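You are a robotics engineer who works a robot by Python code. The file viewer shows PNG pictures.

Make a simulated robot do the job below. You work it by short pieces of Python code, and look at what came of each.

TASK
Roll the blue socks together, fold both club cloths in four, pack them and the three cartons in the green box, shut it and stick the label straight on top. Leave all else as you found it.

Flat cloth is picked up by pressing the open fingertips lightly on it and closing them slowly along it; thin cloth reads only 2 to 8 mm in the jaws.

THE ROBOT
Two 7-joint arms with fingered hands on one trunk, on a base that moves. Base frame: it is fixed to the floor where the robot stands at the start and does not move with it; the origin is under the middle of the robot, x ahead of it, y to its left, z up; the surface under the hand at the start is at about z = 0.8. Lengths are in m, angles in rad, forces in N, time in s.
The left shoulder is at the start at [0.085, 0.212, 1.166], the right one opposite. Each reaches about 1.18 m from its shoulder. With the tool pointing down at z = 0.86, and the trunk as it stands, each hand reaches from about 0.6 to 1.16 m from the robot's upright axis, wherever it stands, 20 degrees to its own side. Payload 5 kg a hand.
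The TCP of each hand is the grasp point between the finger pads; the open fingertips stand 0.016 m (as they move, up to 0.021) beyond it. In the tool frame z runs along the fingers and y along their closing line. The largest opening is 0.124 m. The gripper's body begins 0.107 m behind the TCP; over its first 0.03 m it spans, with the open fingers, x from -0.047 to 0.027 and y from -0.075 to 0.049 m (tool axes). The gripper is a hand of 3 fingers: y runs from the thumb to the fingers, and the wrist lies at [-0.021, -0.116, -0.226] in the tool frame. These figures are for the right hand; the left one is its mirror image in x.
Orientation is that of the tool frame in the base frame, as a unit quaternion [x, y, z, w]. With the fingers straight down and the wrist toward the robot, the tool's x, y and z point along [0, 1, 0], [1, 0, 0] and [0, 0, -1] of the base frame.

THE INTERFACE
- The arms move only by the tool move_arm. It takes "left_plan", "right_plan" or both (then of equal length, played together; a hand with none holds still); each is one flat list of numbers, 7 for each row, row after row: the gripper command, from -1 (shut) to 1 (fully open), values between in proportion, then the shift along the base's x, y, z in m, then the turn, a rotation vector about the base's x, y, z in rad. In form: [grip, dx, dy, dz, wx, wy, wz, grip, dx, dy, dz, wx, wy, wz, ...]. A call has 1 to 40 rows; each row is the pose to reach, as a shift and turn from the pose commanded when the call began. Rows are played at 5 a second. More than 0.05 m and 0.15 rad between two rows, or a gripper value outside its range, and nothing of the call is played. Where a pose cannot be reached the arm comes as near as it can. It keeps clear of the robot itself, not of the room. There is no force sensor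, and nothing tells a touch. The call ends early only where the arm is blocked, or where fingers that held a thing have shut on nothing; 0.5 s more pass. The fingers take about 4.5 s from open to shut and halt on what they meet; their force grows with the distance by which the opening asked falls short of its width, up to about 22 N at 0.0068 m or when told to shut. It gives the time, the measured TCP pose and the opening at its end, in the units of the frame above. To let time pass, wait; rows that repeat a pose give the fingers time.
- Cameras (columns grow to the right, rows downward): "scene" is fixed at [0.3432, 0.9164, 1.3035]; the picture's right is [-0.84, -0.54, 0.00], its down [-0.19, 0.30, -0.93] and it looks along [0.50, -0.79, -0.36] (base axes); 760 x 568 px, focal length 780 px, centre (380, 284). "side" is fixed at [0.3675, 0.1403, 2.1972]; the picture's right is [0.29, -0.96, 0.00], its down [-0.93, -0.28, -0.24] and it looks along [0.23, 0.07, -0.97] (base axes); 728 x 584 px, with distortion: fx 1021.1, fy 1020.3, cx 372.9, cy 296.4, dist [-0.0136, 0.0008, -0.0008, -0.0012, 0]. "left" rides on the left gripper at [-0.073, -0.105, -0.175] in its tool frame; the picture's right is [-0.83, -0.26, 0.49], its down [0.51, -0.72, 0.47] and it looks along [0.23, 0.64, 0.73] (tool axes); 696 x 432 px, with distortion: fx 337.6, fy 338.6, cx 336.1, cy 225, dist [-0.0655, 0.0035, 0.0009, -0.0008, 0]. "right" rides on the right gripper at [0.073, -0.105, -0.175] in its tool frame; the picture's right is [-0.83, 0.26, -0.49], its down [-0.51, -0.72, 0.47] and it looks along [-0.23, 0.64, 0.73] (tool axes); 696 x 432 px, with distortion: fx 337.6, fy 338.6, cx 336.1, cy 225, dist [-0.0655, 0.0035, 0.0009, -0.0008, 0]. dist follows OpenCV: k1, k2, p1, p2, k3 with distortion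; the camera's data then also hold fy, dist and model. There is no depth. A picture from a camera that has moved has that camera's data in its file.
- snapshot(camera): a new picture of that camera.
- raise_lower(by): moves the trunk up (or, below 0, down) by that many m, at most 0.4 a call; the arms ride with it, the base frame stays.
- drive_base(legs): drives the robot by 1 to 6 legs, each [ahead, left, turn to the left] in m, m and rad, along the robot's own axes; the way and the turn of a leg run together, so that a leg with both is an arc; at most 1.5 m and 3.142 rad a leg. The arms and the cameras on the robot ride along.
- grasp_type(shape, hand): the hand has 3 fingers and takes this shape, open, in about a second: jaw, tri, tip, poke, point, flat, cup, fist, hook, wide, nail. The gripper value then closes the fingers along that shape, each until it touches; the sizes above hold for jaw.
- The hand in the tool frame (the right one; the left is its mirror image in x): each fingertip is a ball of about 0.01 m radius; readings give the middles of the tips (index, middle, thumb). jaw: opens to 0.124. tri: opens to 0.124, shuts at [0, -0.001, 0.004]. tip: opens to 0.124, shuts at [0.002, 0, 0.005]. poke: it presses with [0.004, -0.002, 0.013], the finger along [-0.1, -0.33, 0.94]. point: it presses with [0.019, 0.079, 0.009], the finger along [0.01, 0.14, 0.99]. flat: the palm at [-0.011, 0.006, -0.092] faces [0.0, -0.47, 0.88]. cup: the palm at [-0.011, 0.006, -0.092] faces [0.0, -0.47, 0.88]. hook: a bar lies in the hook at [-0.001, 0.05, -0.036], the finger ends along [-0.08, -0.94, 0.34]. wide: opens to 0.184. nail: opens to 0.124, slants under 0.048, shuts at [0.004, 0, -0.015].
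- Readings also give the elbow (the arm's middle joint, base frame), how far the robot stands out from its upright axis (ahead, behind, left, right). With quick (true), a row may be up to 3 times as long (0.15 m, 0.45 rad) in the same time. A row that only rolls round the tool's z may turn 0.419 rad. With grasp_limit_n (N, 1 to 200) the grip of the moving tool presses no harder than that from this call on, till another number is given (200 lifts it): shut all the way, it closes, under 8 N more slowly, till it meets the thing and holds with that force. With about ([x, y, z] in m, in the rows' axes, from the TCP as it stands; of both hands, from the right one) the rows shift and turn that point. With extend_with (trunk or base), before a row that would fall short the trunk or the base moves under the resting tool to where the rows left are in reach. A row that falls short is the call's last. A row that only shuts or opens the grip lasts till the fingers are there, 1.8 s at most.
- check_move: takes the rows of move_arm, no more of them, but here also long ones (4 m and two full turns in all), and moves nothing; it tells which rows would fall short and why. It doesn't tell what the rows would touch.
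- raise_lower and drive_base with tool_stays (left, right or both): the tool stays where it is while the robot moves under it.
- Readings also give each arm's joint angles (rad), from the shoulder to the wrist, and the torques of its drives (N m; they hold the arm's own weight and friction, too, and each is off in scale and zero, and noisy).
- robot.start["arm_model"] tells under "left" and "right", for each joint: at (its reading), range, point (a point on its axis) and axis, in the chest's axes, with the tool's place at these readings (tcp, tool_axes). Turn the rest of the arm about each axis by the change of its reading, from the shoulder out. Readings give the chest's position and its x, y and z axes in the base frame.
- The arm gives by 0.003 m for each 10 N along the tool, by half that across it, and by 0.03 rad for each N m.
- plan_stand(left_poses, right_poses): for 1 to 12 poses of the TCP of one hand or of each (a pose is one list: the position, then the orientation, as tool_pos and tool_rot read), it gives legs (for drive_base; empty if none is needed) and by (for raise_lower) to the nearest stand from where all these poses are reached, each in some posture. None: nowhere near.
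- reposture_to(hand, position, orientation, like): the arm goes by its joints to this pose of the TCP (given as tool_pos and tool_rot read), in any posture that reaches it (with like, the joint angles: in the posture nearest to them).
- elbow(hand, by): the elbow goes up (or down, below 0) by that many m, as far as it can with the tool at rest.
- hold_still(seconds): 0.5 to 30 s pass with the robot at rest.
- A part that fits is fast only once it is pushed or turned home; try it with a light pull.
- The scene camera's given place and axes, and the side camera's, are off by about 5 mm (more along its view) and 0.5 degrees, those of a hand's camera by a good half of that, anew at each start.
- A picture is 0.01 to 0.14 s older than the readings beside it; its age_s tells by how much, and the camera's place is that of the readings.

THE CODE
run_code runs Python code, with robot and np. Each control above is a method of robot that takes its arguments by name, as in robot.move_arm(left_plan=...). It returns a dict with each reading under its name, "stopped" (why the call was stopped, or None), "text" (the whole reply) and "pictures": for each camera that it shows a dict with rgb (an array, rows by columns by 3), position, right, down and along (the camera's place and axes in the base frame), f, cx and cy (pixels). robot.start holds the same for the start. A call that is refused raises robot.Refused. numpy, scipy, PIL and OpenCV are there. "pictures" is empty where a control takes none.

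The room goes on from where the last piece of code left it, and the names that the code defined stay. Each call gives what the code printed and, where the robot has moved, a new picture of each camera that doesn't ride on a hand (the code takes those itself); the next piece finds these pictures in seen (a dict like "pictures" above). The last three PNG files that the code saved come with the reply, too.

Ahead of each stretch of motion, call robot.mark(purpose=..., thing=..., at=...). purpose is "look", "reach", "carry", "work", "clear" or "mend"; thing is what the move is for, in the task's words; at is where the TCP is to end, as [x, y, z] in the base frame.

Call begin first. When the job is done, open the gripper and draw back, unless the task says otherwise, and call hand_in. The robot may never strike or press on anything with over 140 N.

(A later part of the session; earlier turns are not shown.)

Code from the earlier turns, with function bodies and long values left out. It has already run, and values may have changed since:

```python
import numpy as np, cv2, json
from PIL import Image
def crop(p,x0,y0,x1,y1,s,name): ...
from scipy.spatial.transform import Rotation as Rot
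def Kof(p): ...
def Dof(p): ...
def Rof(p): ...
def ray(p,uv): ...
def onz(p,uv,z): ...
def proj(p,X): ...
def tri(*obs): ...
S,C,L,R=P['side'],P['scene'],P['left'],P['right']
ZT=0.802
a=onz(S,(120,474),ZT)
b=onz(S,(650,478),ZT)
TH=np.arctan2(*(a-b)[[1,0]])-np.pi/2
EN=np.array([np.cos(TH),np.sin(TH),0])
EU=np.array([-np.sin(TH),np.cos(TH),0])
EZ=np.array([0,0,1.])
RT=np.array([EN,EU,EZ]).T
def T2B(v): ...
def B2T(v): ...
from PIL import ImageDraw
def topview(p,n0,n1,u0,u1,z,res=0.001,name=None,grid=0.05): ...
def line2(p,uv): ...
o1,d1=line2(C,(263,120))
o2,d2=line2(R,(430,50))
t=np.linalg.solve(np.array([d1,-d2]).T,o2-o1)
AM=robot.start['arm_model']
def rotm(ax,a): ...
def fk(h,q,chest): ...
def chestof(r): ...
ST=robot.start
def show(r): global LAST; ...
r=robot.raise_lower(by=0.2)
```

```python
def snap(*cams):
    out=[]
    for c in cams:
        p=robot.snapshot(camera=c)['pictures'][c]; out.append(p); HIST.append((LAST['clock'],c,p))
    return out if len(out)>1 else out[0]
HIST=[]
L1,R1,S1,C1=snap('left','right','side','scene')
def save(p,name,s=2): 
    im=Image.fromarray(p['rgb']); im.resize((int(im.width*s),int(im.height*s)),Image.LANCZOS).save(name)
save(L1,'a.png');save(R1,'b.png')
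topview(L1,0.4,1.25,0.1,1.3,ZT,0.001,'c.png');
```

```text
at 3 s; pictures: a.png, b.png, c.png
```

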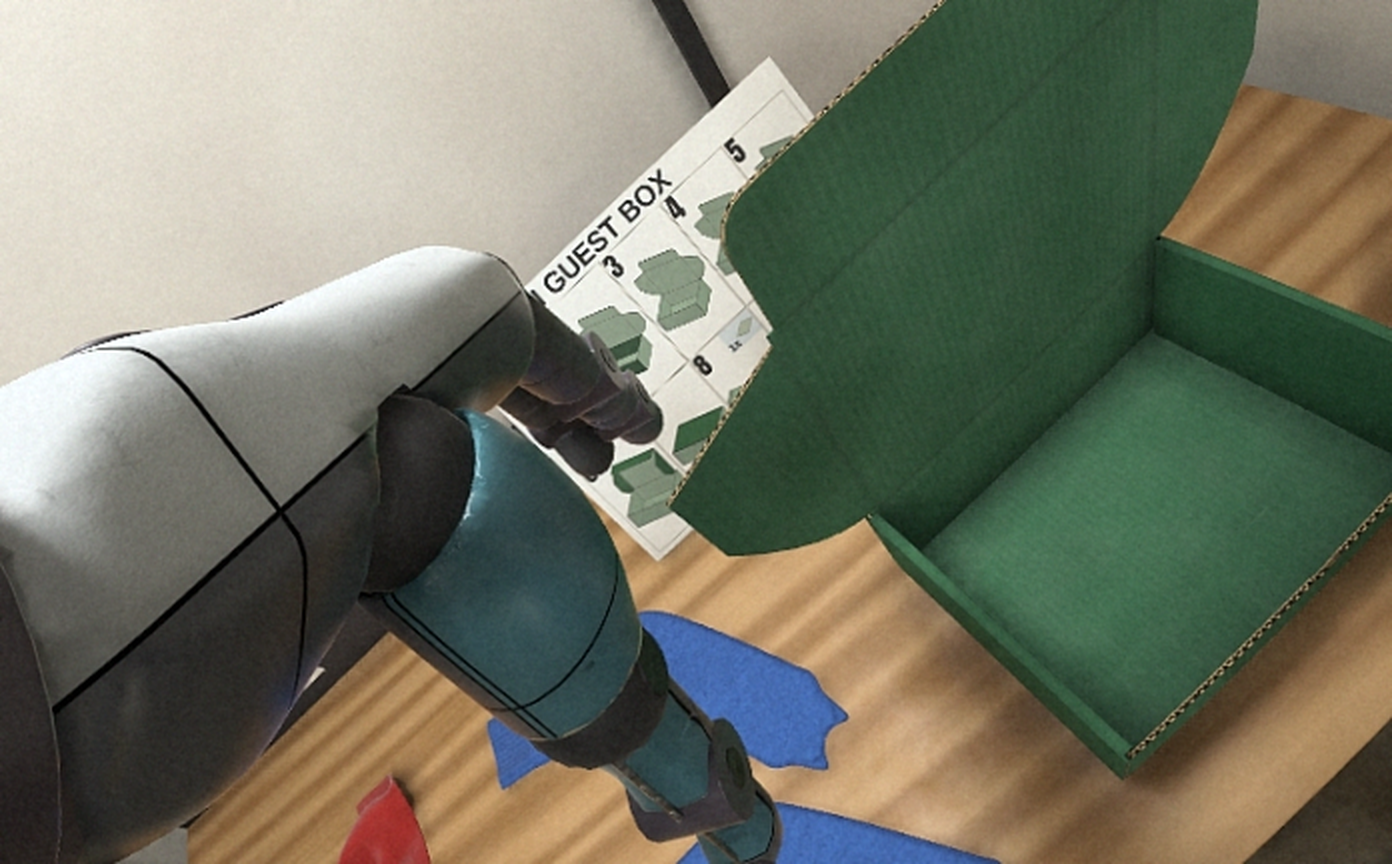

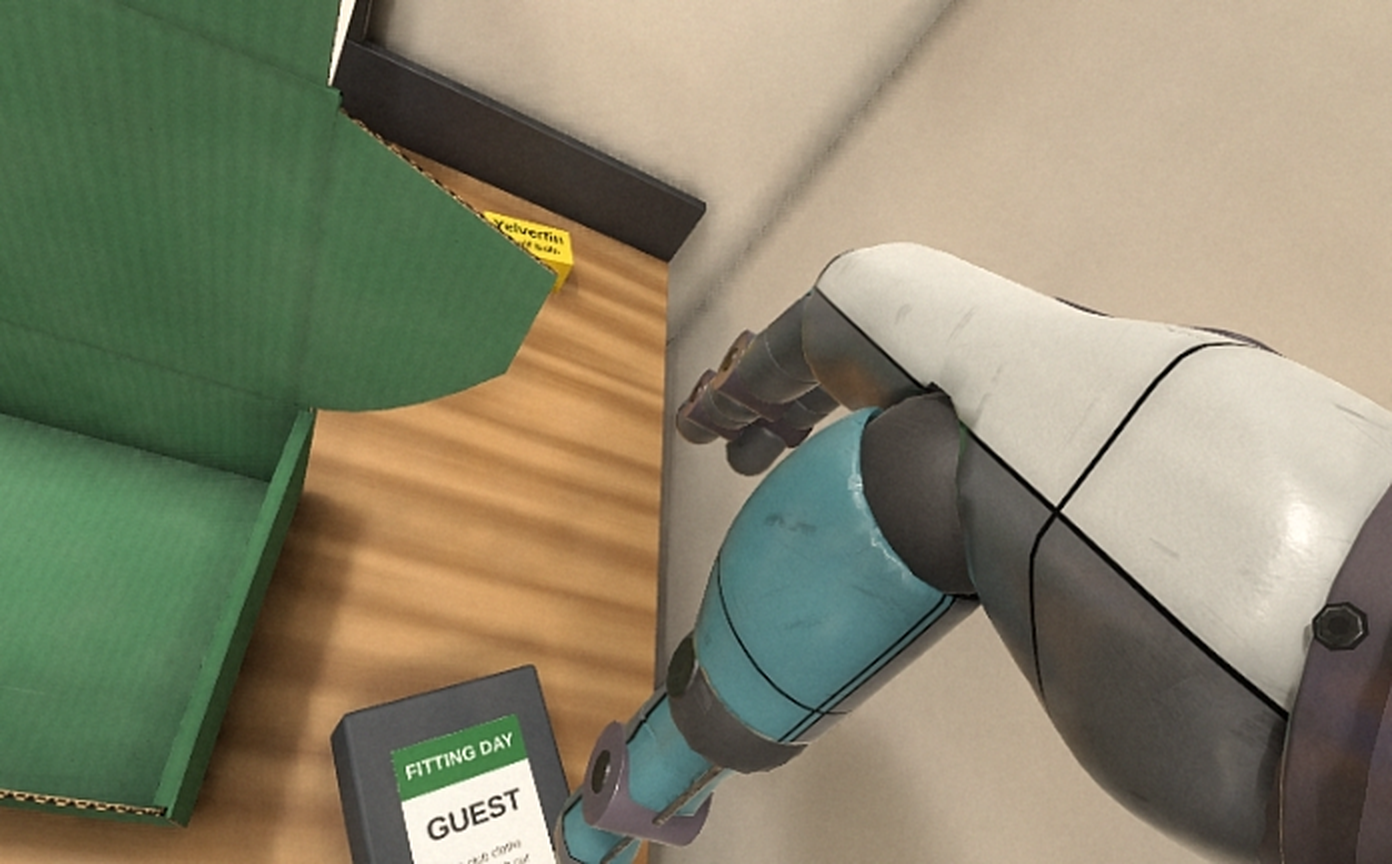

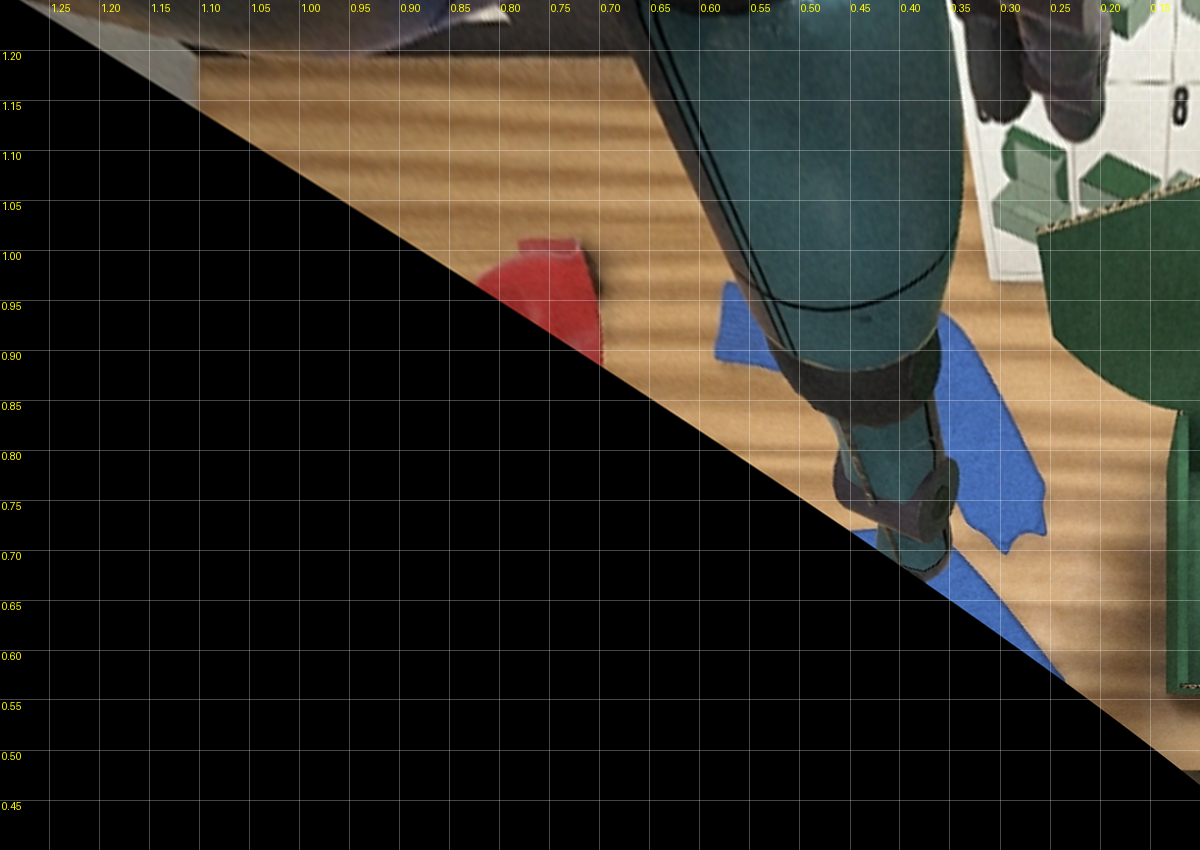

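```python
R0T=np.array([[0,1,0],[1,0,0],[0,0,-1.]]).T
def RTool(yaw=0,pitch=0,roll=0):
    "T frame. yaw: heading of thumb->fingers (0=+n, +90=+u). pitch>0: fingers point toward that heading. roll>0: fingers point to the left of heading"
    return rotm([0,0,1],np.radians(yaw))@rotm([1,0,0],np.radians(roll))@rotm([0,1,0],-np.radians(pitch))@R0T
def chestT(n,u,hd=0,local=None):
    c=local or CH_LOCAL
    Rz=rotm([0,0,1],np.radians(hd))
    return Rz@c[0]+np.array([n,u,0]),Rz@c[1]
CH_LOCAL=chestof(LAST)
def ik(h,pT,RTl,chest,q0,it=60,wn=0.0):
    m=AM[h];q=np.array(q0,float);lo=m['rg'][:,0]+0.02;hi=m['rg'][:,1]-0.02
    for k in range(it):
        p,Rm,pts,axs=fk(h,q,chest)
        e=np.r_[pT-p,0.3*Rot.from_matrix(RTl@Rm.T).as_rotvec()]
        if np.linalg.norm(e)<3e-4:break
        J=np.r_[np.cross(axs,p-pts).T,0.3*axs.T]
        free=np.ones(7,bool)
        for _ in range(3):
            Jf=J*free
            dq=Jf.T@np.linalg.solve(Jf@Jf.T+1e-4*np.eye(6),e)
            bad=((q<=lo+1e-6)&(dq<0))|((q>=hi-1e-6)&(dq>0))
            if not (bad&free).any():break
            free&=~bad
        s=min(1,0.4/max(1e-9,np.abs(dq).max()))
        q=np.clip(q+s*dq,lo,hi)
    return q,np.linalg.norm(e),pts
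def margin(h,q):
    m=AM[h];return np.min(np.minimum(q-m['rg'][:,0],m['rg'][:,1]-q))
seeds=[[0.6,1.1,-0.1,2.0,1.0,-1.5,0.6],[0.8,0.33,-0.4,2.0,0.35,-1.8,0.5],[0.3,0.6,-0.3,1.5,0.5,-1.0,0],[0.3,1.3,0.2,1.6,1.2,-1.0,0.5],[0.4,0.8,-0.5,1.5,0.5,-1.2,-1.5],[0.4,0.8,-0.5,1.5,0.5,-1.2,1.5]]
def best(h,pT,Rt,chest):
    b=None
    for s in seeds:
        q,e,pts=ik(h,np.array(pT,float),Rt,chest,s)
        if e<1e-3 and (b is None or margin(h,q)>b[0]): b=(margin(h,q),q,pts)
    return b
import time;t=time.time()
for nb in (0.05,0.15):
  ch=chestT(nb,0.42)
  for h,pT in [('left',(0.93,0.56,0.82)),('left',(0.67,0.56,0.82)),('right',(0.73,0.29,0.82)),('right',(0.53,0.27,0.82))]:
    s=''
    for yaw in(-90,-45,0,45,90):
        for pit in (-30,0,45):
            b=best(h,pT,RTool(yaw,pit),ch); s+=' --- ' if b is None else f'{b[0]:.2f} '
        s+='| '
    print(nb,h,pT,s)
print(time.time()-t)
```

```text
0.05 left (0.93, 0.56, 0.82)  ---  ---  --- |  --- 0.78 0.82 |  --- 0.77 0.79 | 0.34 0.59 0.50 | 0.49  ---  --- | 
0.05 left (0.67, 0.56, 0.82) 0.58 0.95 0.83 | 0.54 0.74 0.84 | 0.44 0.62 0.65 | 0.28 0.37 0.49 | 0.10 0.08 0.08 | 
0.05 right (0.73, 0.29, 0.82) 0.14 0.17 0.07 | 0.32 0.40 0.52 | 0.47 0.77 0.76 | 0.57 0.90 0.97 | 0.59 0.89 0.75 | 
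0.05 right (0.53, 0.27, 0.82) 0.07 0.03 0.08 | 0.23 0.32 0.48 | 0.39 0.32 0.44 | 0.50 0.42 0.59 | 0.55 0.62 0.97 | 
0.15 left (0.93, 0.56, 0.82) 0.63 0.79  --- | 0.64 0.99 1.09 | 0.57 0.91 0.91 | 0.43 0.46 0.53 | 0.26 0.19  --- | 
0.15 left (0.67, 0.56, 0.82) 0.55 0.71 1.00 | 0.51 0.50 0.65 | 0.39 0.40 0.49 | 0.24 0.32 0.43 | 0.07 0.04 0.07 | 
0.15 right (0.73, 0.29, 0.82) 0.15 0.06 0.07 | 0.25 0.34 0.44 | 0.41 0.53 0.58 | 0.52 0.64 0.75 | 0.56 0.87 0.89 | 
0.15 right (0.53, 0.27, 0.82) 0.12 0.04 0.07 | 0.22 0.23 0.51 | 0.33 0.16 0.35 | 0.36 0.23 0.46 | 0.36 0.40 0.76 | 
1.75178861618042
at 3 s; pictures: none, as the robot has not moved
```

```python
r=robot.drive_base(legs=[[-0.11,0.43,float(TH)],[0.12,0,0]]);show(r)
L2,R2=snap('left','right')
save(L2,'a.png');save(R2,'b.png')
topview(L2,0.4,1.25,0.1,1.3,ZT,0.001,'c.png');
```

```text
stopped: None clock 8.9
left T [0.6307 0.8444 1.214 ] open 0.1236 elbowT [0.2049 1.0912 1.2171] q [0.646, 1.147, -0.14, 2.183, 1.066, -1.59, 0.607]
right T [0.7526 0.3131 1.1397] open 0.1239 elbowT [0.3998 0.0922 1.047 ] q [0.836, 0.33, -0.389, 1.997, 0.346, -1.894, 0.508]
base T [0.0723 0.4432] 0.4484766056025011 chest [-0.0682, 0.4429, 1.3779] [0.95, 0.2809, -0.1366] [-0.559, 0.005]
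at 9 s; pictures: scene, side, a.png, b.png, c.png
```

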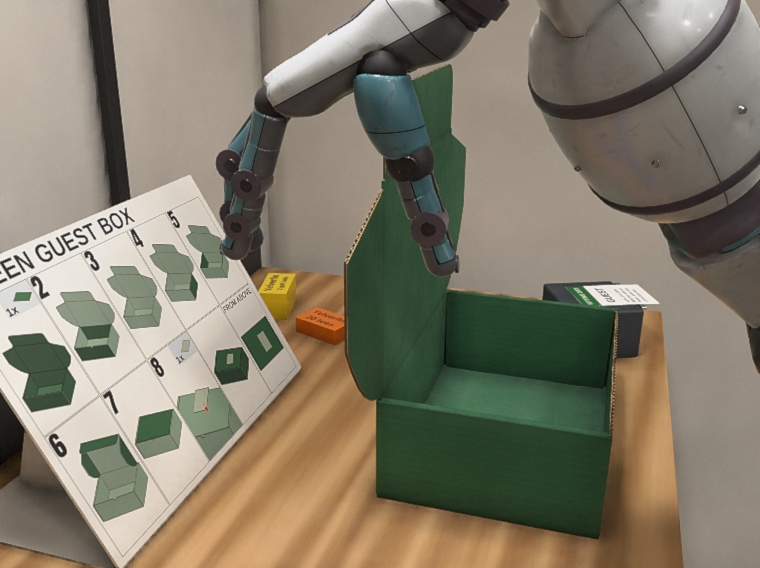

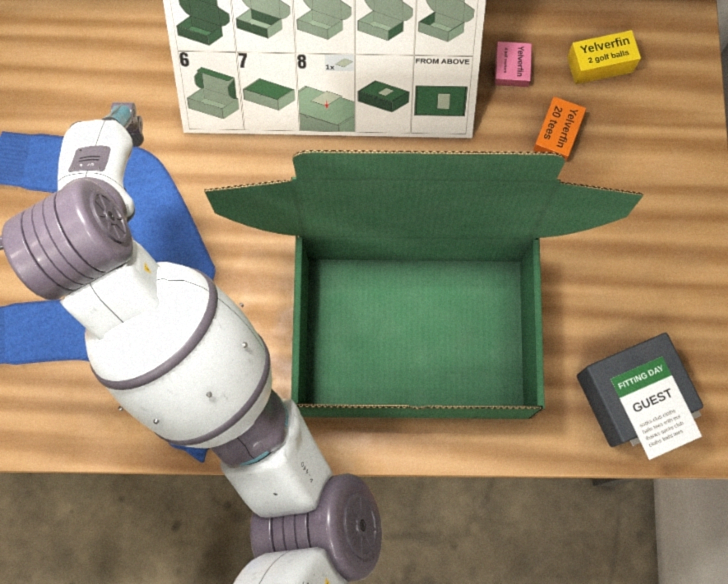

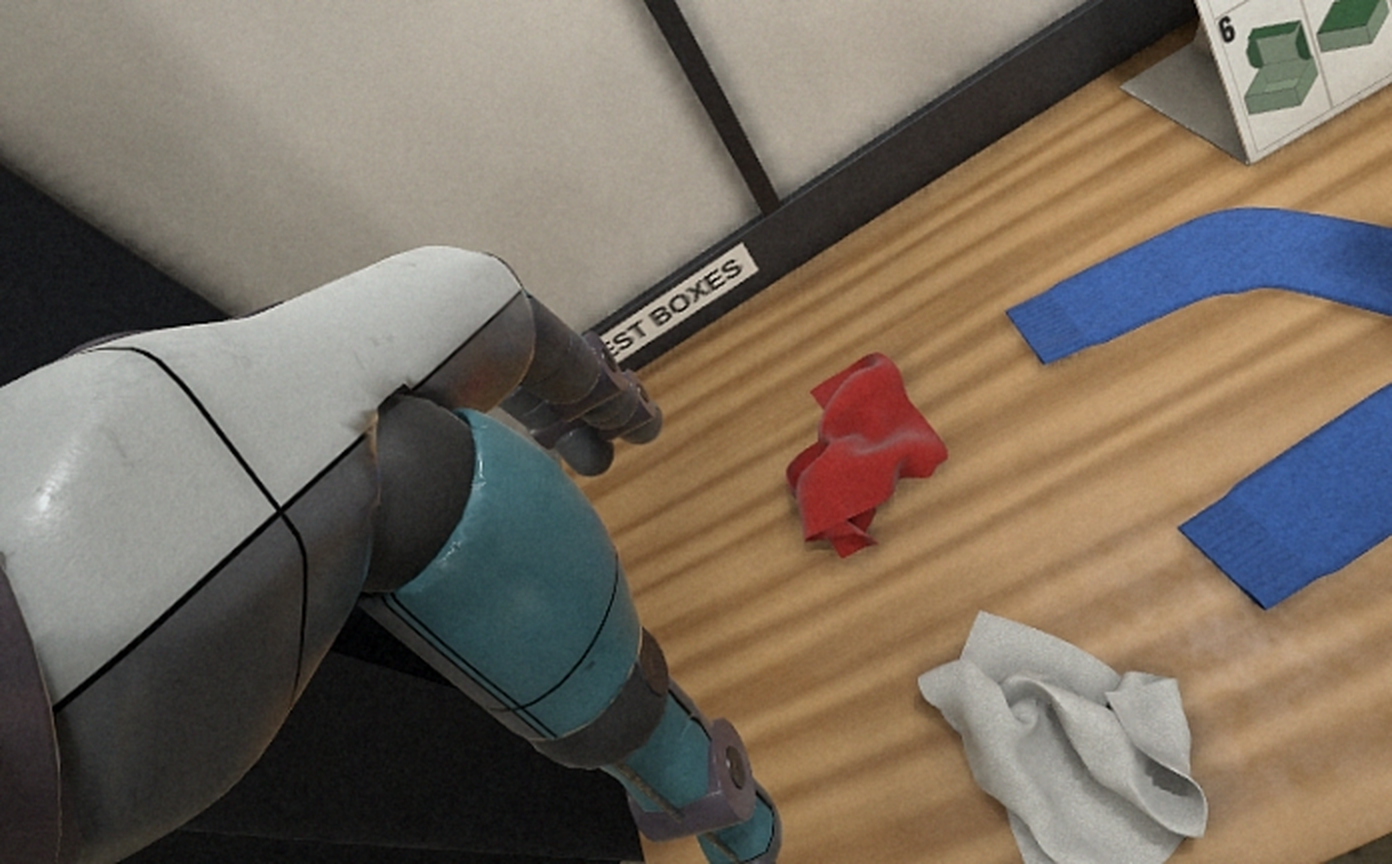

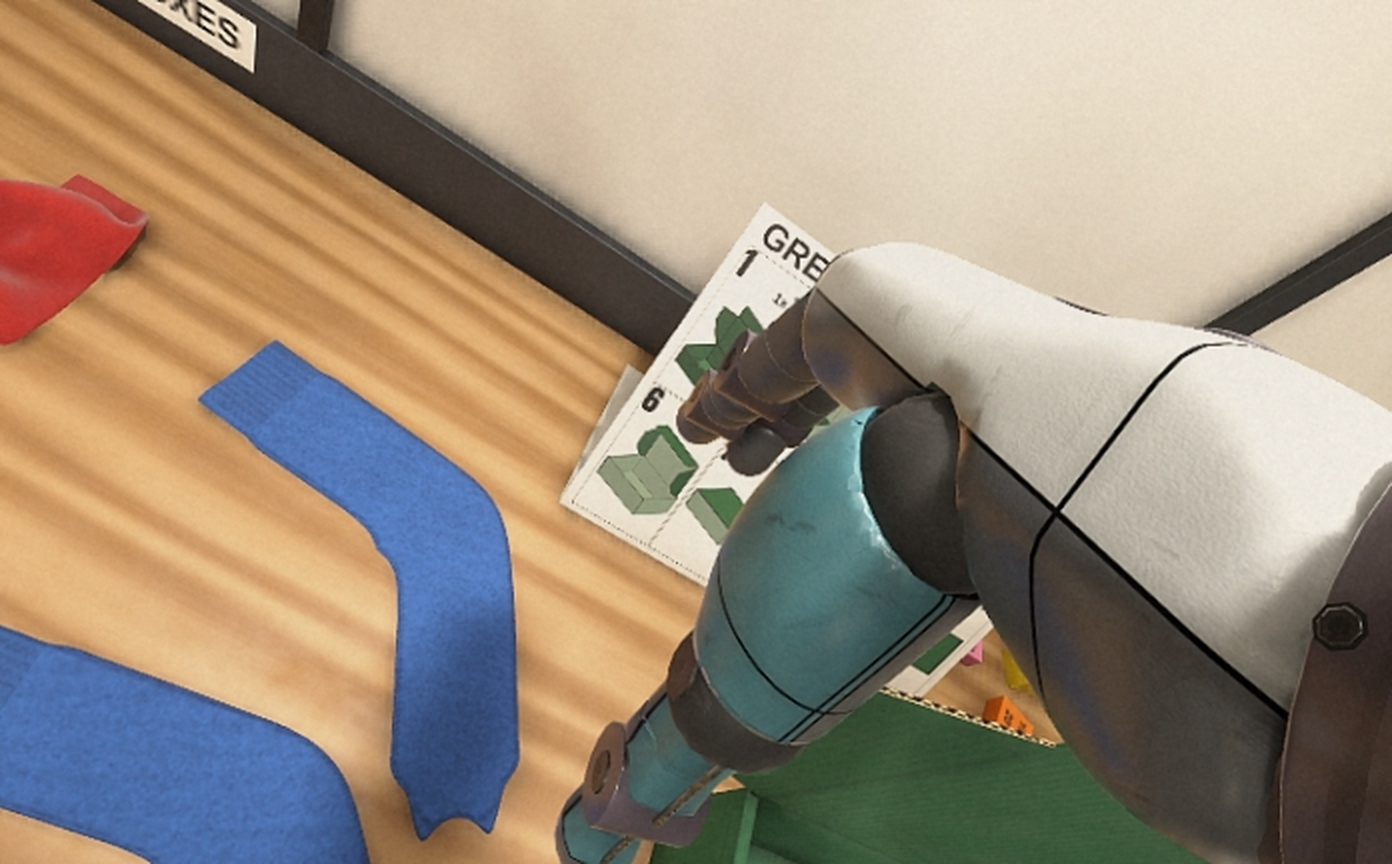

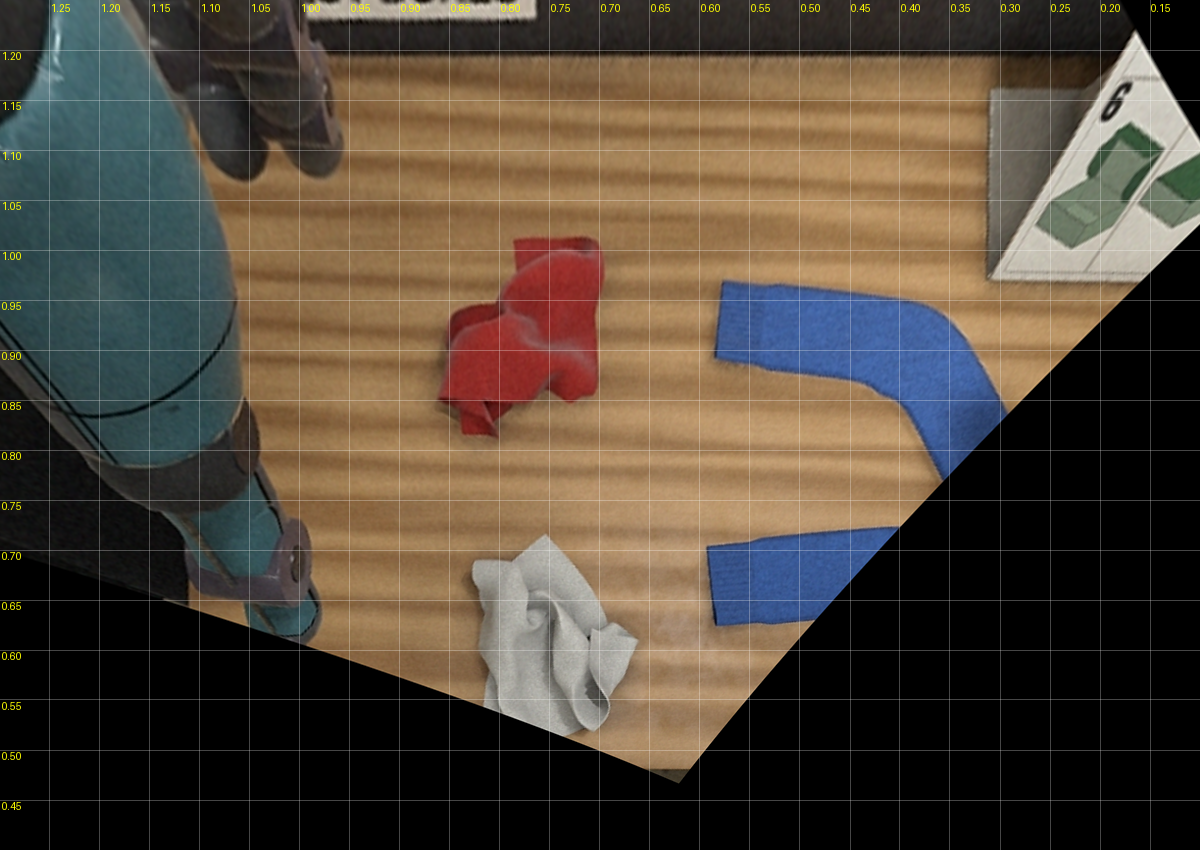

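```python
g=(255*(L2['rgb']/255.)**0.4).astype('u1');Image.fromarray(g).resize((1392,864),Image.LANCZOS).save('a.png')
topview(R2,0.6,1.05,0.2,0.7,ZT,0.0005,'b.png');
crop(seen['side'],560,320,728,480,6,'c.png')
S2=seen['side'];C2=seen['scene']
for uv in [(0,80),(115,158),(165,305),(230,345),(100,415),(315,430),(315,410),(200,415)]:
    print(uv,[B2T(onz(L2,uv,z)) for z in (0,0.4,0.8,1.0)])
```

```text
(0, 80) [array([-74.1838, -52.6157,   0.    ]), array([-52.6722, -37.2435,   0.4   ]), array([-31.1607, -21.8712,   0.8   ]), array([-20.4049, -14.1851,   1.    ])]
(115, 158) [array([4.9434, 3.9469, 0.    ]), array([3.6714, 3.0327, 0.4   ]), array([2.3994, 2.1186, 0.8   ]), array([1.7634, 1.6616, 1.    ])]
(165, 305) [array([1.935 , 2.6137, 0.    ]), array([1.5293, 2.0835, 0.4   ]), array([1.1235, 1.5532, 0.8   ]), array([0.9206, 1.2881, 1.    ])]
(230, 345) [array([1.3898, 2.0381, 0.    ]), array([1.141 , 1.6736, 0.4   ]), array([0.8922, 1.3091, 0.8   ]), array([0.7678, 1.1268, 1.    ])]
(100, 415) [array([1.3888, 3.2238, 0.    ]), array([1.1403, 2.5179, 0.4   ]), array([0.8918, 1.812 , 0.8   ]), array([0.7676, 1.459 , 1.    ])]
(315, 430) [array([0.8183, 1.6085, 0.    ]), array([0.7341, 1.3677, 0.4   ]), array([0.6498, 1.1269, 0.8   ]), array([0.6077, 1.0065, 1.    ])]
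(315, 410) [array([0.8929, 1.5883, 0.    ]), array([0.7872, 1.3533, 0.4   ]), array([0.6815, 1.1183, 0.8   ]), array([0.6286, 1.0008, 1.    ])]
(200, 415) [array([1.0977, 2.2808, 0.    ]), array([0.9331, 1.8464, 0.4   ]), array([0.7684, 1.412 , 0.8   ]), array([0.686 , 1.1948, 1.    ])]
at 9 s; pictures: a.png, b.png, c.png
```

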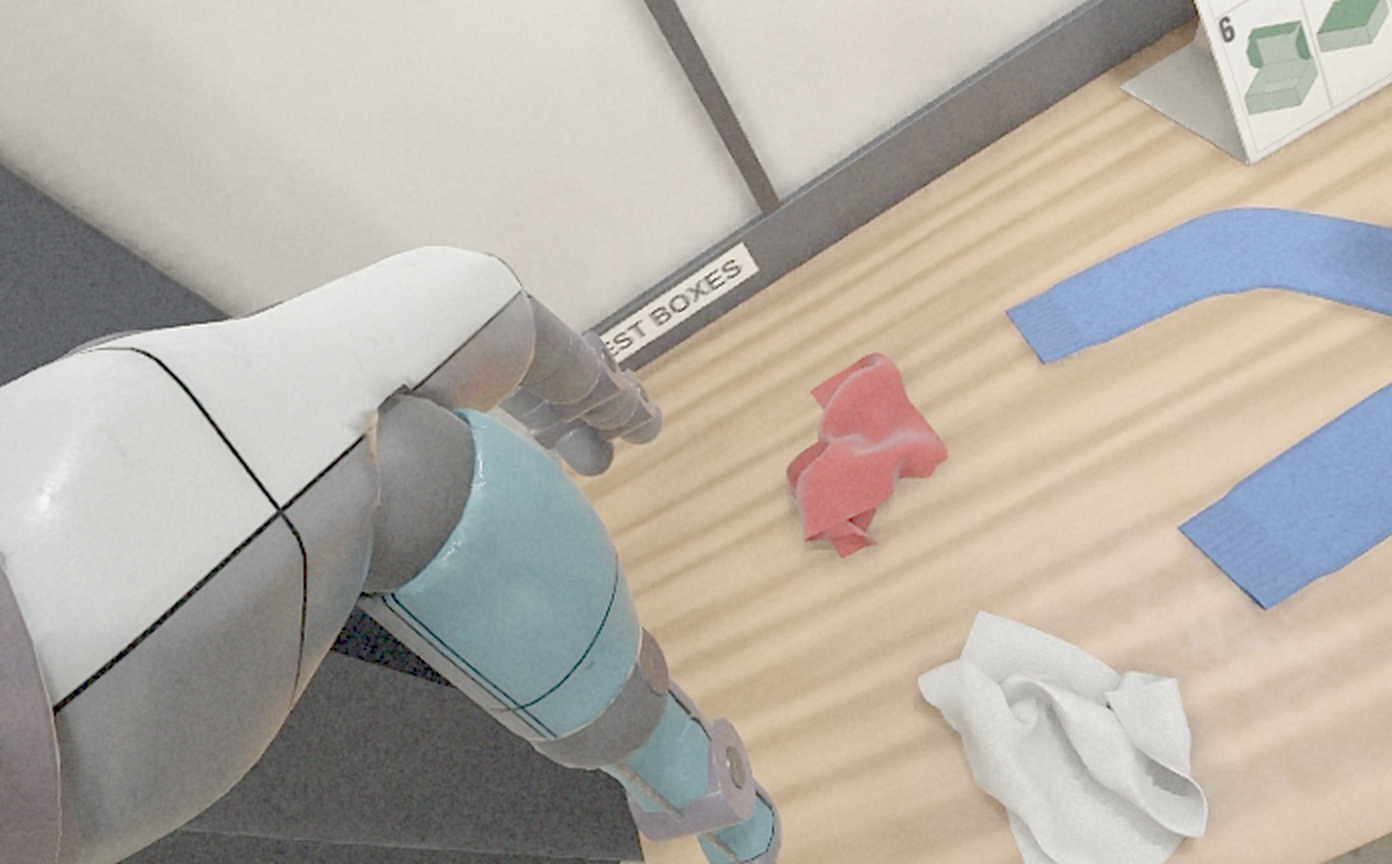

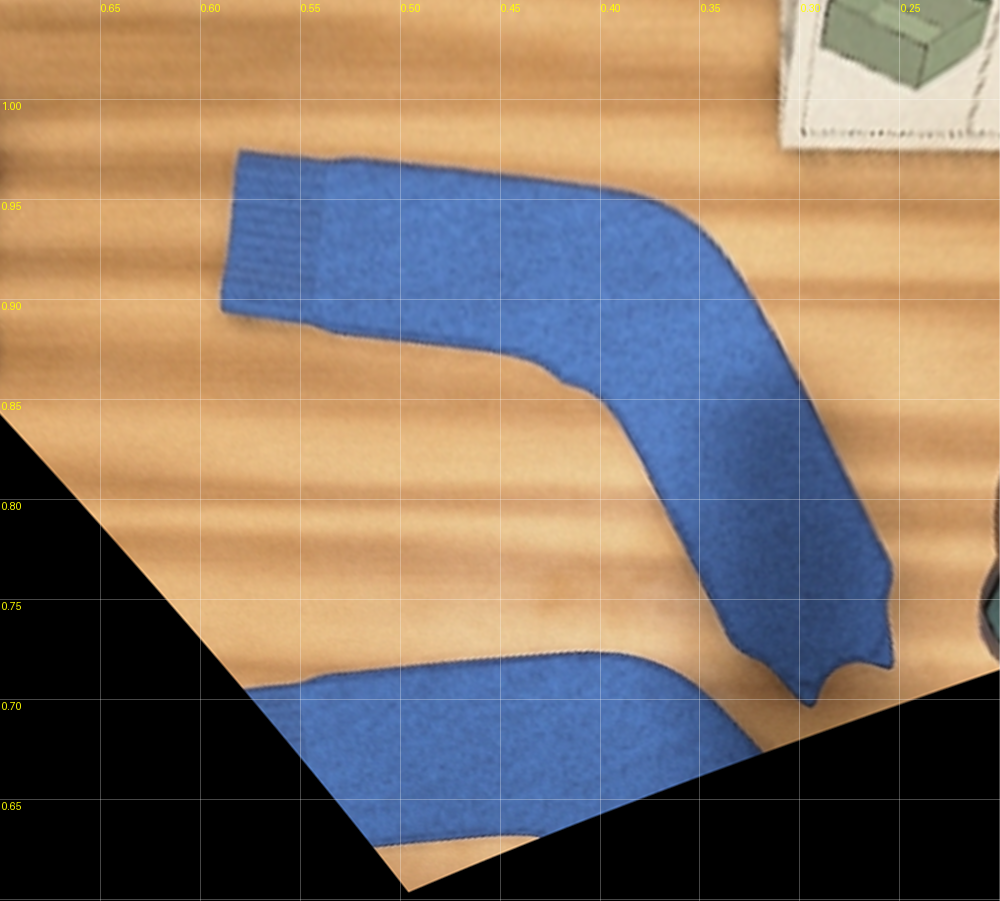

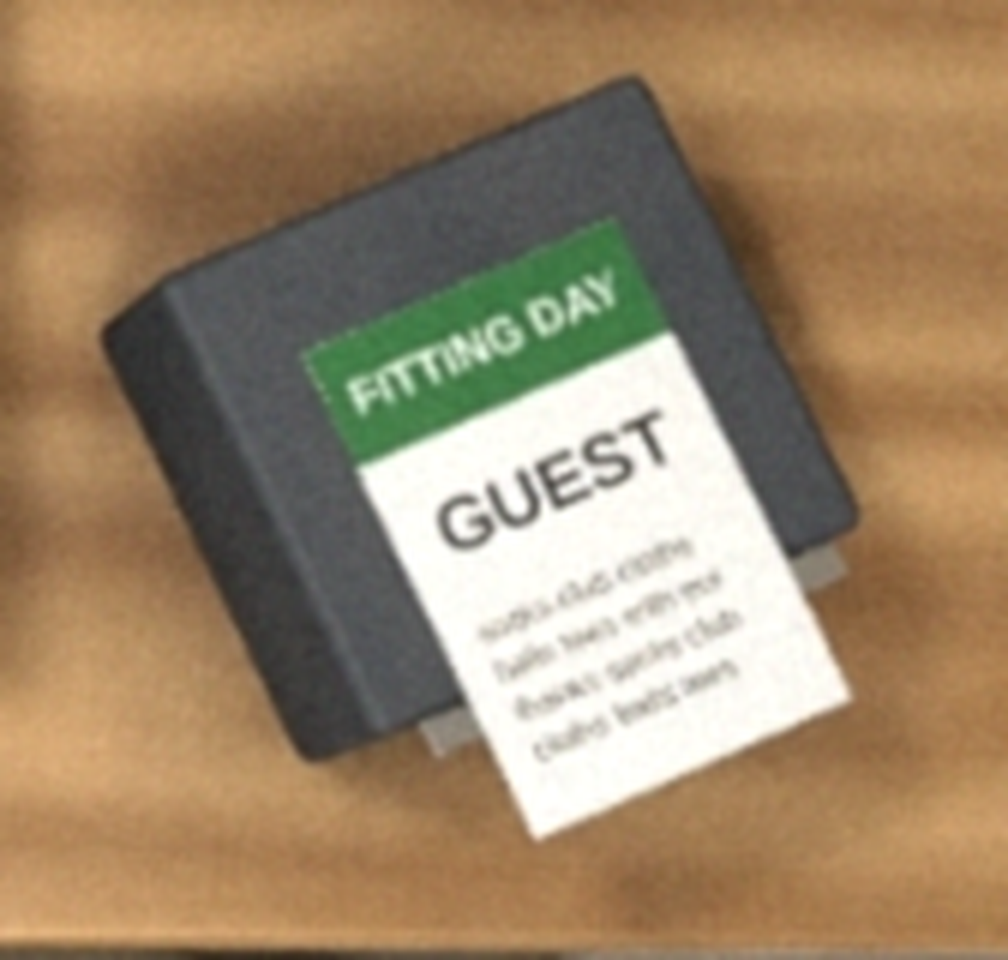

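```python
print('cuff corner',B2T(tri((L2,(503.5,156)),(R2,(137.5,170)),(L,(168,340)))[0]),B2T(tri((L2,(522,182)),(R2,(99,200)),(L,(170,380)))[0]))
from scipy.spatial.transform import Slerp
from scipy.interpolate import PchipInterpolator
HANDS=('left','right')
CMD={}
TIPS=[]
def meas(h,r=None):
    r=r or LAST
    return B2T(r[h+'_tool_pos']),RT.T@Rot.from_quat(r[h+'_tool_rot']).as_matrix()
def sync(hs=HANDS):
    for h in hs:
        p,Rm=meas(h);CMD[h]=[p,Rm,CMD[h][2] if h in CMD else 0.124]
sync()
OMAX={'left':0.124,'right':0.124}
def path(h,wps,v=0.035,w=0.11,n=None,start=None,ease=True,smooth=True):
    "wps: list of (pos|None,R|None,opening|None); returns list of (p,R,o)"
    cur=list(start or CMD[h]);Ps=[cur[0]];Rs=[cur[1]];Os=[cur[2]]
    for p,Rm,o in wps:
        Ps.append(np.array(p,float) if p is not None else Ps[-1]);Rs.append(Rm if Rm is not None else Rs[-1]);Os.append(o if o is not None else Os[-1])
    ts=[0]
    for i in range(1,len(Ps)):
        ts.append(ts[-1]+max(np.linalg.norm(Ps[i]-Ps[i-1])/v,Rot.from_matrix(Rs[i]@Rs[i-1].T).magnitude()/w,1e-3))
    ts=np.array(ts);N=n or max(1,int(np.ceil(ts[-1]*(1.2 if ease else 1)-1e-6)))
    s=np.arange(1,N+1)/N
    if ease and N>3: s=0.6*s+0.4*(3*s*s-2*s**3)
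    tt=np.clip(s*ts[-1],0,ts[-1])
    Ps=np.array(Ps)
    pp=PchipInterpolator(ts,Ps)(tt) if (smooth and len(Ps)>2) else np.array([np.interp(tt,ts,Ps[:,k]) for k in range(3)]).T
    rr=Slerp(ts,Rot.from_matrix(np.array(Rs)))(tt).as_matrix()
    oo=[Os[min(len(Os)-1,np.searchsorted(ts,t_-1e-9))] for t_ in tt]
    return [(pp[i],rr[i],oo[i]) for i in range(N)]
def rows(h,seq):
    p0,R0,_=CMD[h];out=[]
    for p,Rm,o in seq:
        out+= [float(np.clip(2*o/OMAX[h]-1,-1,1))]+list(map(float,RT@(p-p0)))+list(map(float,RT@Rot.from_matrix(Rm@R0.T).as_rotvec()))
    return out
def ypr(Rm):
    M=Rm@R0T.T;a=Rot.from_matrix(M).as_euler('ZXY',degrees=True);return np.round([a[0],-a[2],a[1]],1)
def show(r):
    global LAST
    LAST=r
    print('stopped:',r['stopped'],'clock',r['clock'])
    for h in HANDS:
        p,Rm=meas(h,r);TIPS.append((h,r[h+'_shape'],r[h+'_opening'],r[h+'_fingertips']))
        print(h,p,'ypr',ypr(Rm),'err mm',np.round(1000*(p-CMD[h][0]),1),'open',r[h+'_opening'],'elbow',np.round(B2T(r[h+'_elbow']),3),'\n   q',r[h+'_joint angles'],'tq',r[h+'_joint torques'])
def play(left=None,right=None,quiet=False,check=False,**kw):
    global LAST
    seqs={h:list(s) for h,s in (('left',left),('right',right)) if s}
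    N=max(len(s) for s in seqs.values())
    for h in seqs: seqs[h]+= [seqs[h][-1]]*(N-len(seqs[h]))
    if check:
        print(robot.check_move(**{h+'_plan':rows(h,s[:: max(1,int(np.ceil(N/39)))]+[s[-1]]) for h,s in seqs.items()})['text']);return
    for i in range(0,N,40):
        r=robot.move_arm(**{h+'_plan':rows(h,s[i:i+40]) for h,s in seqs.items()},**kw)
        LAST=r
        for h,s in seqs.items(): CMD[h]=list(s[i:i+40][-1])
        if r['stopped']:
            print('STOP',r['text']);show(r);return r
    if not quiet: show(r)
    return r
def both(wl,wr,**kw):
    n=max(len(path('left',wl,**kw)),len(path('right',wr,**kw)))
    kw['n']=n
    return dict(left=path('left',wl,**kw),right=path('right',wr,**kw))
def baseT():
    b=LAST['robot x, y, heading'];return np.r_[B2T([b[0],b[1],0])[:2],np.degrees(b[2]-TH)]
def mark(purpose,thing,pT): robot.mark(purpose=purpose,thing=thing,at=[float(x) for x in T2B(pT)])
pl=both([((0.932,0.553,0.90),RTool(-6),0.046)],[((0.754,0.299,0.90),RTool(26),0.05)])
play(**pl,check=True)
mark('reach','far blue sock',(0.932,0.553,0.82))
r=play(**pl)
print(r['left_fingertips'],r['right_fingertips'],r['pictures'].keys())
L3,R3=snap('left','right');save(L3,'a.png');save(R3,'b.png')
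```

```text
cuff corner [0.9705 0.5773 0.8003] [0.8919 0.5862 0.8029]
every row is in reach
left fingertips at the last pose, as now bent (base frame): [[0.812, 0.795, 0.896], [0.808, 0.82, 0.895], [0.67, 0.779, 0.898]]
right fingertips at the last pose, as now bent (base frame): [[0.687, 0.552, 0.896], [0.705, 0.535, 0.895], [0.588, 0.45, 0.898]]
stopped: None clock 13.1
left [0.9322 0.5536 0.9001] ypr [-5.8  0.1 -0.1] err mm [0.2 0.6 0.1] open 0.0462 elbow [0.429 0.79  1.077] 
   q [0.946, 0.33, -0.733, 1.262, 0.443, -1.155, 0.468] tq [43.77, 3.31, 6.17, 11.64, -0.37, 1.75, -0.19]
right [0.7543 0.2995 0.9   ] ypr [25.9  0.2 -0.1] err mm [0.3 0.5 0. ] open 0.0498 elbow [0.284 0.039 0.987] 
   q [0.545, 0.449, -0.421, 1.794, 0.56, -1.309, 0.063] tq [29.5, 8.17, 7.84, 16.1, -0.04, 0.84, -0.71]
[[-0.0088, 0.033, 0.005], [0.0153, 0.0318, 0.0051], [0.0008, -0.0341, 0.0039]] [[0.0085, 0.0347, 0.0046], [-0.0134, 0.0343, 0.0049], [0.0002, -0.0371, 0.0043]] dict_keys([])
at 13 s; pictures: scene, side, a.png, b.png
```

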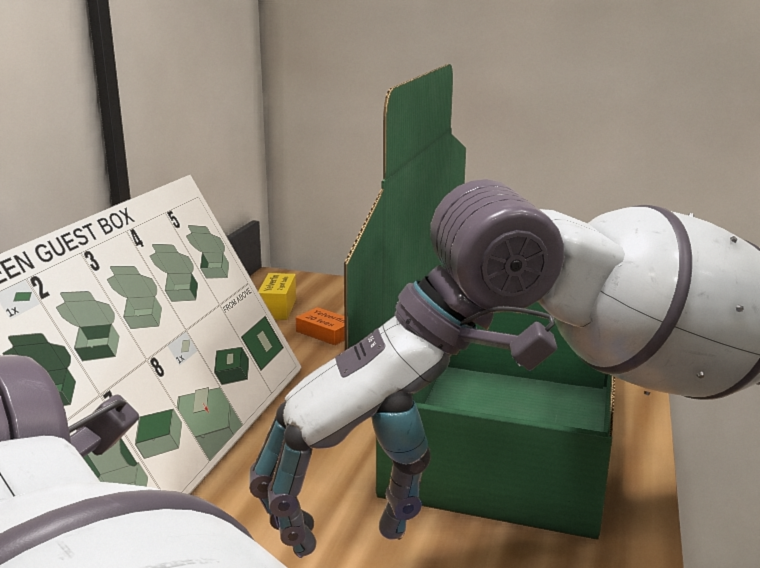

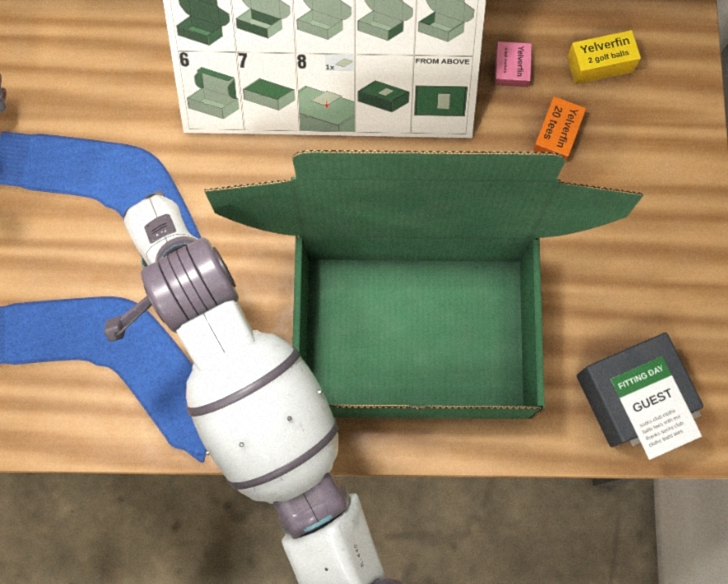

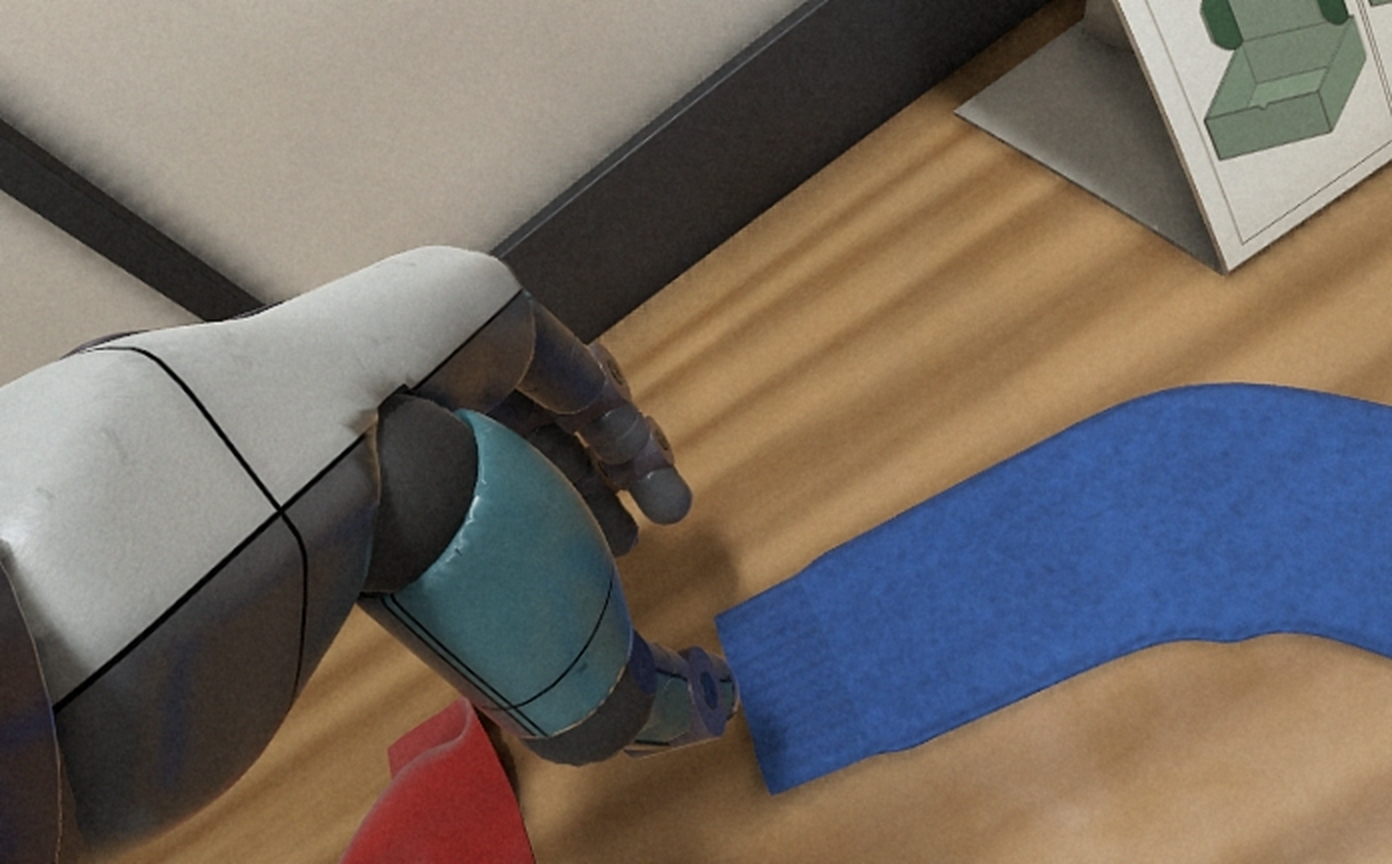

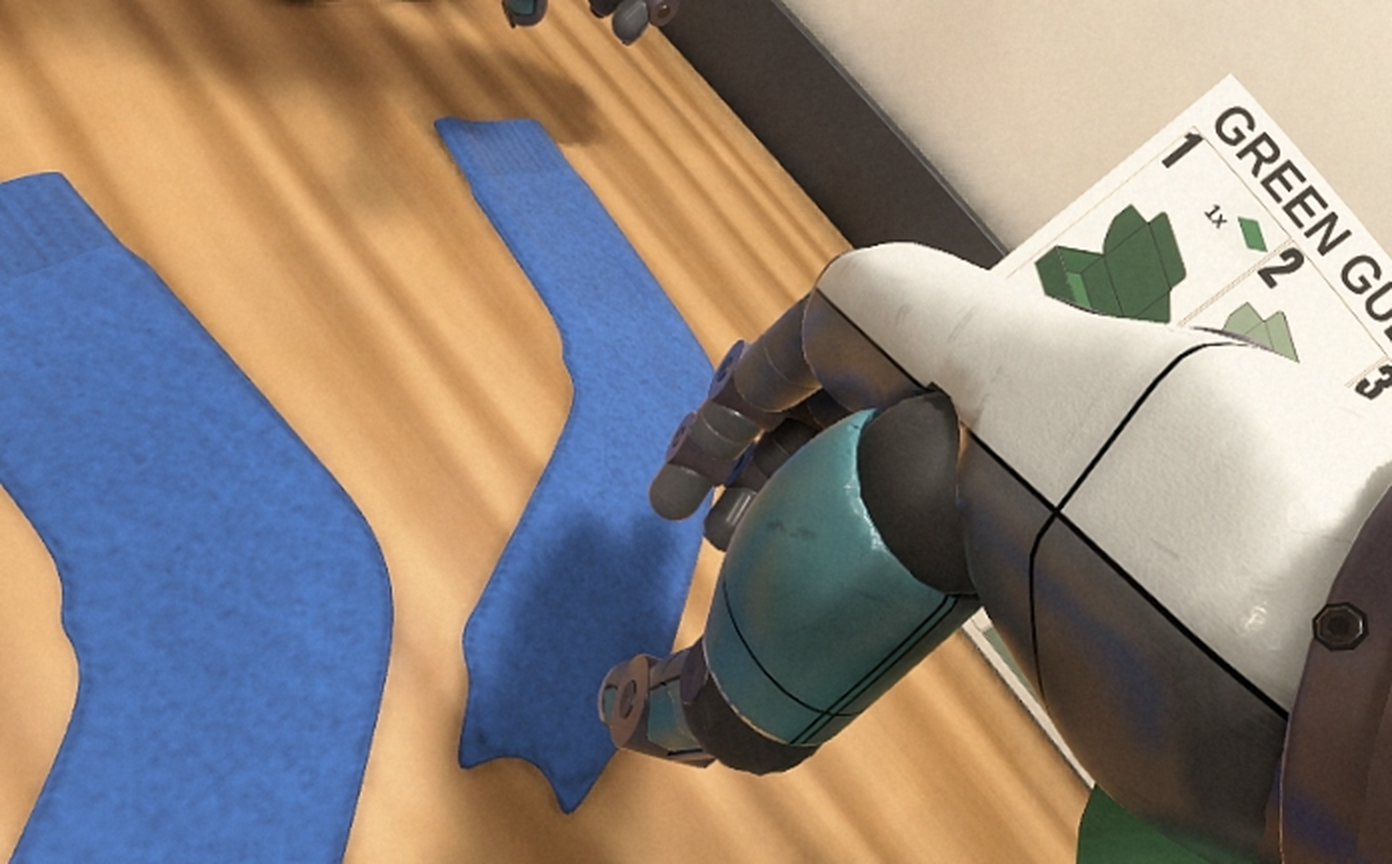

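```python
def chestnow(r=None):
    r=r or LAST
    return B2T(r['chest position']),RT.T@np.array(r['chest axes']).T
def onT(p,uv,z=None): return B2T(onz(p,uv,ZT if z is None else z))
def triT(*o):
    X,e=tri(*o);return B2T(X),e
print('cuff',onT(L3,(358,307.5)),onT(L3,(386,397)))
print('cuff tri',triT((L3,(358,307.5)),(L2,(503.5,156)),(R2,(137.5,170))),triT((L3,(386,397)),(L2,(522,182)),(R2,(99,200))))
print('toe',onT(R3,(230.5,383.5)),onT(R3,(284.5,406.5)))
print('toe tri',triT((R3,(230.5,383.5)),(R2,(210.5,420)),(L1,(413,384))),triT((R3,(284.5,406.5)),(R2,(245,416.5)),(L1,(424,358))))
def arm_spheres(pts):
    e,w,s=pts[3],pts[5],pts[1];Lf=np.linalg.norm(e-w);d=(e-w)/Lf
    out=[(w+d*t,r_) for t,r_ in [(0,0.068),(0.05,0.055),(0.1,0.06),(0.14,0.075),(0.18,0.082),(0.22,0.078),(0.27,0.06),(0.33,0.055),(0.39,0.06),(Lf,0.078)]]
    out+=[(e+(s-e)*t,0.075) for t in (0.2,0.4,0.6)]
    return out
OBST={'table':([0.48,-0.485,0.70],[1.2,1.105,0.802]),'box':([0.555,-0.184,0.8],[0.783,0.136,0.918]),'lid':([0.775,-0.275,0.91],[0.785,0.228,1.14]),'flap':([0.775,-0.16,1.13],[0.785,0.112,1.22]),'wall':([-2,-1,0],[2,-0.555,3]),'disp':([0.5,-0.41,0.8],[0.68,-0.24,0.89])}
def clearance(pts):
    out={}
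    for k,(lo,hi) in OBST.items():
        out[k]=round(min(np.linalg.norm(c-np.clip(c,lo,hi))-r_ for c,r_ in arm_spheres(pts)),3)
    return out
def predict(h,seq,q=None,chest=None):
    q=np.array(LAST[h+'_joint angles'] if q is None else q);ch=chest or chestnow();worst={};emax=0;mm=9
    for p,Rm,o in seq:
        q,e,pts=ik(h,p,Rm,ch,q);emax=max(emax,e);mm=min(mm,margin(h,q))
        for k,v_ in clearance(pts).items(): worst[k]=min(worst.get(k,9),v_)
    print(h,'q',np.round(q,2),'elbow',np.round(pts[3],3),'err',round(emax,4),'margin',round(mm,2),{k:float(v) for k,v in worst.items() if v<0.12})
    return q
predict('right',path('right',[((0.754,0.299,0.817),None,None)]));predict('left',path('left',[((0.932,0.553,0.817),None,None)]))
```

```text
cuff [0.9685 0.5716 0.802 ] [0.8894 0.5819 0.802 ]
cuff tri (array([0.9702, 0.5758, 0.801 ]), [0.0038, 0.0028, 0.0052]) (array([0.891 , 0.5847, 0.8035]), [0.0036, 0.0009, 0.0032])
toe [0.6967 0.2958 0.802 ] [0.7174 0.2545 0.802 ]
toe tri (array([0.6963, 0.2952, 0.8028]), [0.0007, 0.0006, 0.0004]) (array([0.7161, 0.254 , 0.803 ]), [0.0012, 0.0007, 0.0011])
right q [ 0.48  0.43 -0.44  1.68  0.53 -1.16  0.01] elbow [0.261 0.049 0.971] err 0.0 margin 0.75 {'box': 0.031, 'lid': 0.048, 'flap': 0.1}
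left q [ 0.9   0.29 -0.76  1.13  0.41 -1.01  0.45] elbow [0.417 0.773 1.057] err 0.0 margin 0.69 {}
at 13 s; pictures: none, as the robot has not moved
```

```python
r=play(**both([((0.926,0.547,0.825),None,None)],[((0.754,0.299,0.825),None,None)],v=0.025))
r=play(**both([((0.926,0.547,0.819),None,None)],[((0.754,0.299,0.819),None,None)]))
print(r['left_fingertips'],r['right_fingertips'])
L4,R4=snap('left','right');save(L4,'a.png');save(R4,'b.png')
```

```text
stopped: None clock 14.6
left [0.9264 0.547  0.8249] ypr [-5.9 -0.1 -0.1] err mm [ 0.4  0.  -0.1] open 0.0462 elbow [0.416 0.777 1.058] 
   q [0.899, 0.302, -0.766, 1.164, 0.408, -1.03, 0.478] tq [41.08, 3.44, 5.38, 11.57, -0.57, 1.88, -0.13]
right [0.7544 0.2997 0.8245] ypr [25.9 -0.   0. ] err mm [ 0.4  0.7 -0.5] open 0.0498 elbow [0.263 0.048 0.972] 
   q [0.489, 0.429, -0.445, 1.689, 0.531, -1.171, 0.021] tq [28.81, 8.28, 6.94, 17.26, -0.09, 0.86, -0.63]
stopped: None clock 15.2
left [0.9256 0.5463 0.8192] ypr [-5.9 -0.  -0.2] err mm [-0.4 -0.7  0.2] open 0.0462 elbow [0.416 0.774 1.056] 
   q [0.895, 0.298, -0.768, 1.154, 0.405, -1.018, 0.476] tq [41.22, 4.27, 6.2, 11.82, -0.43, 1.87, -0.15]
right [0.7554 0.2995 0.8222] ypr [25.9  0.5 -0. ] err mm [1.4 0.5 3.2] open 0.0501 elbow [0.262 0.049 0.972] 
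   q [0.485, 0.429, -0.443, 1.684, 0.531, -1.155, 0.017] tq [24.03, 8.81, 4.72, 14.34, -0.25, 0.02, -0.72]
[[-0.0088, 0.033, 0.005], [0.0153, 0.0318, 0.0051], [0.0008, -0.0341, 0.0039]] [[0.0085, 0.0347, 0.0046], [-0.0134, 0.0343, 0.0049], [0.0002, -0.0371, 0.0043]]
at 15 s; pictures: scene, side, a.png, b.png
```

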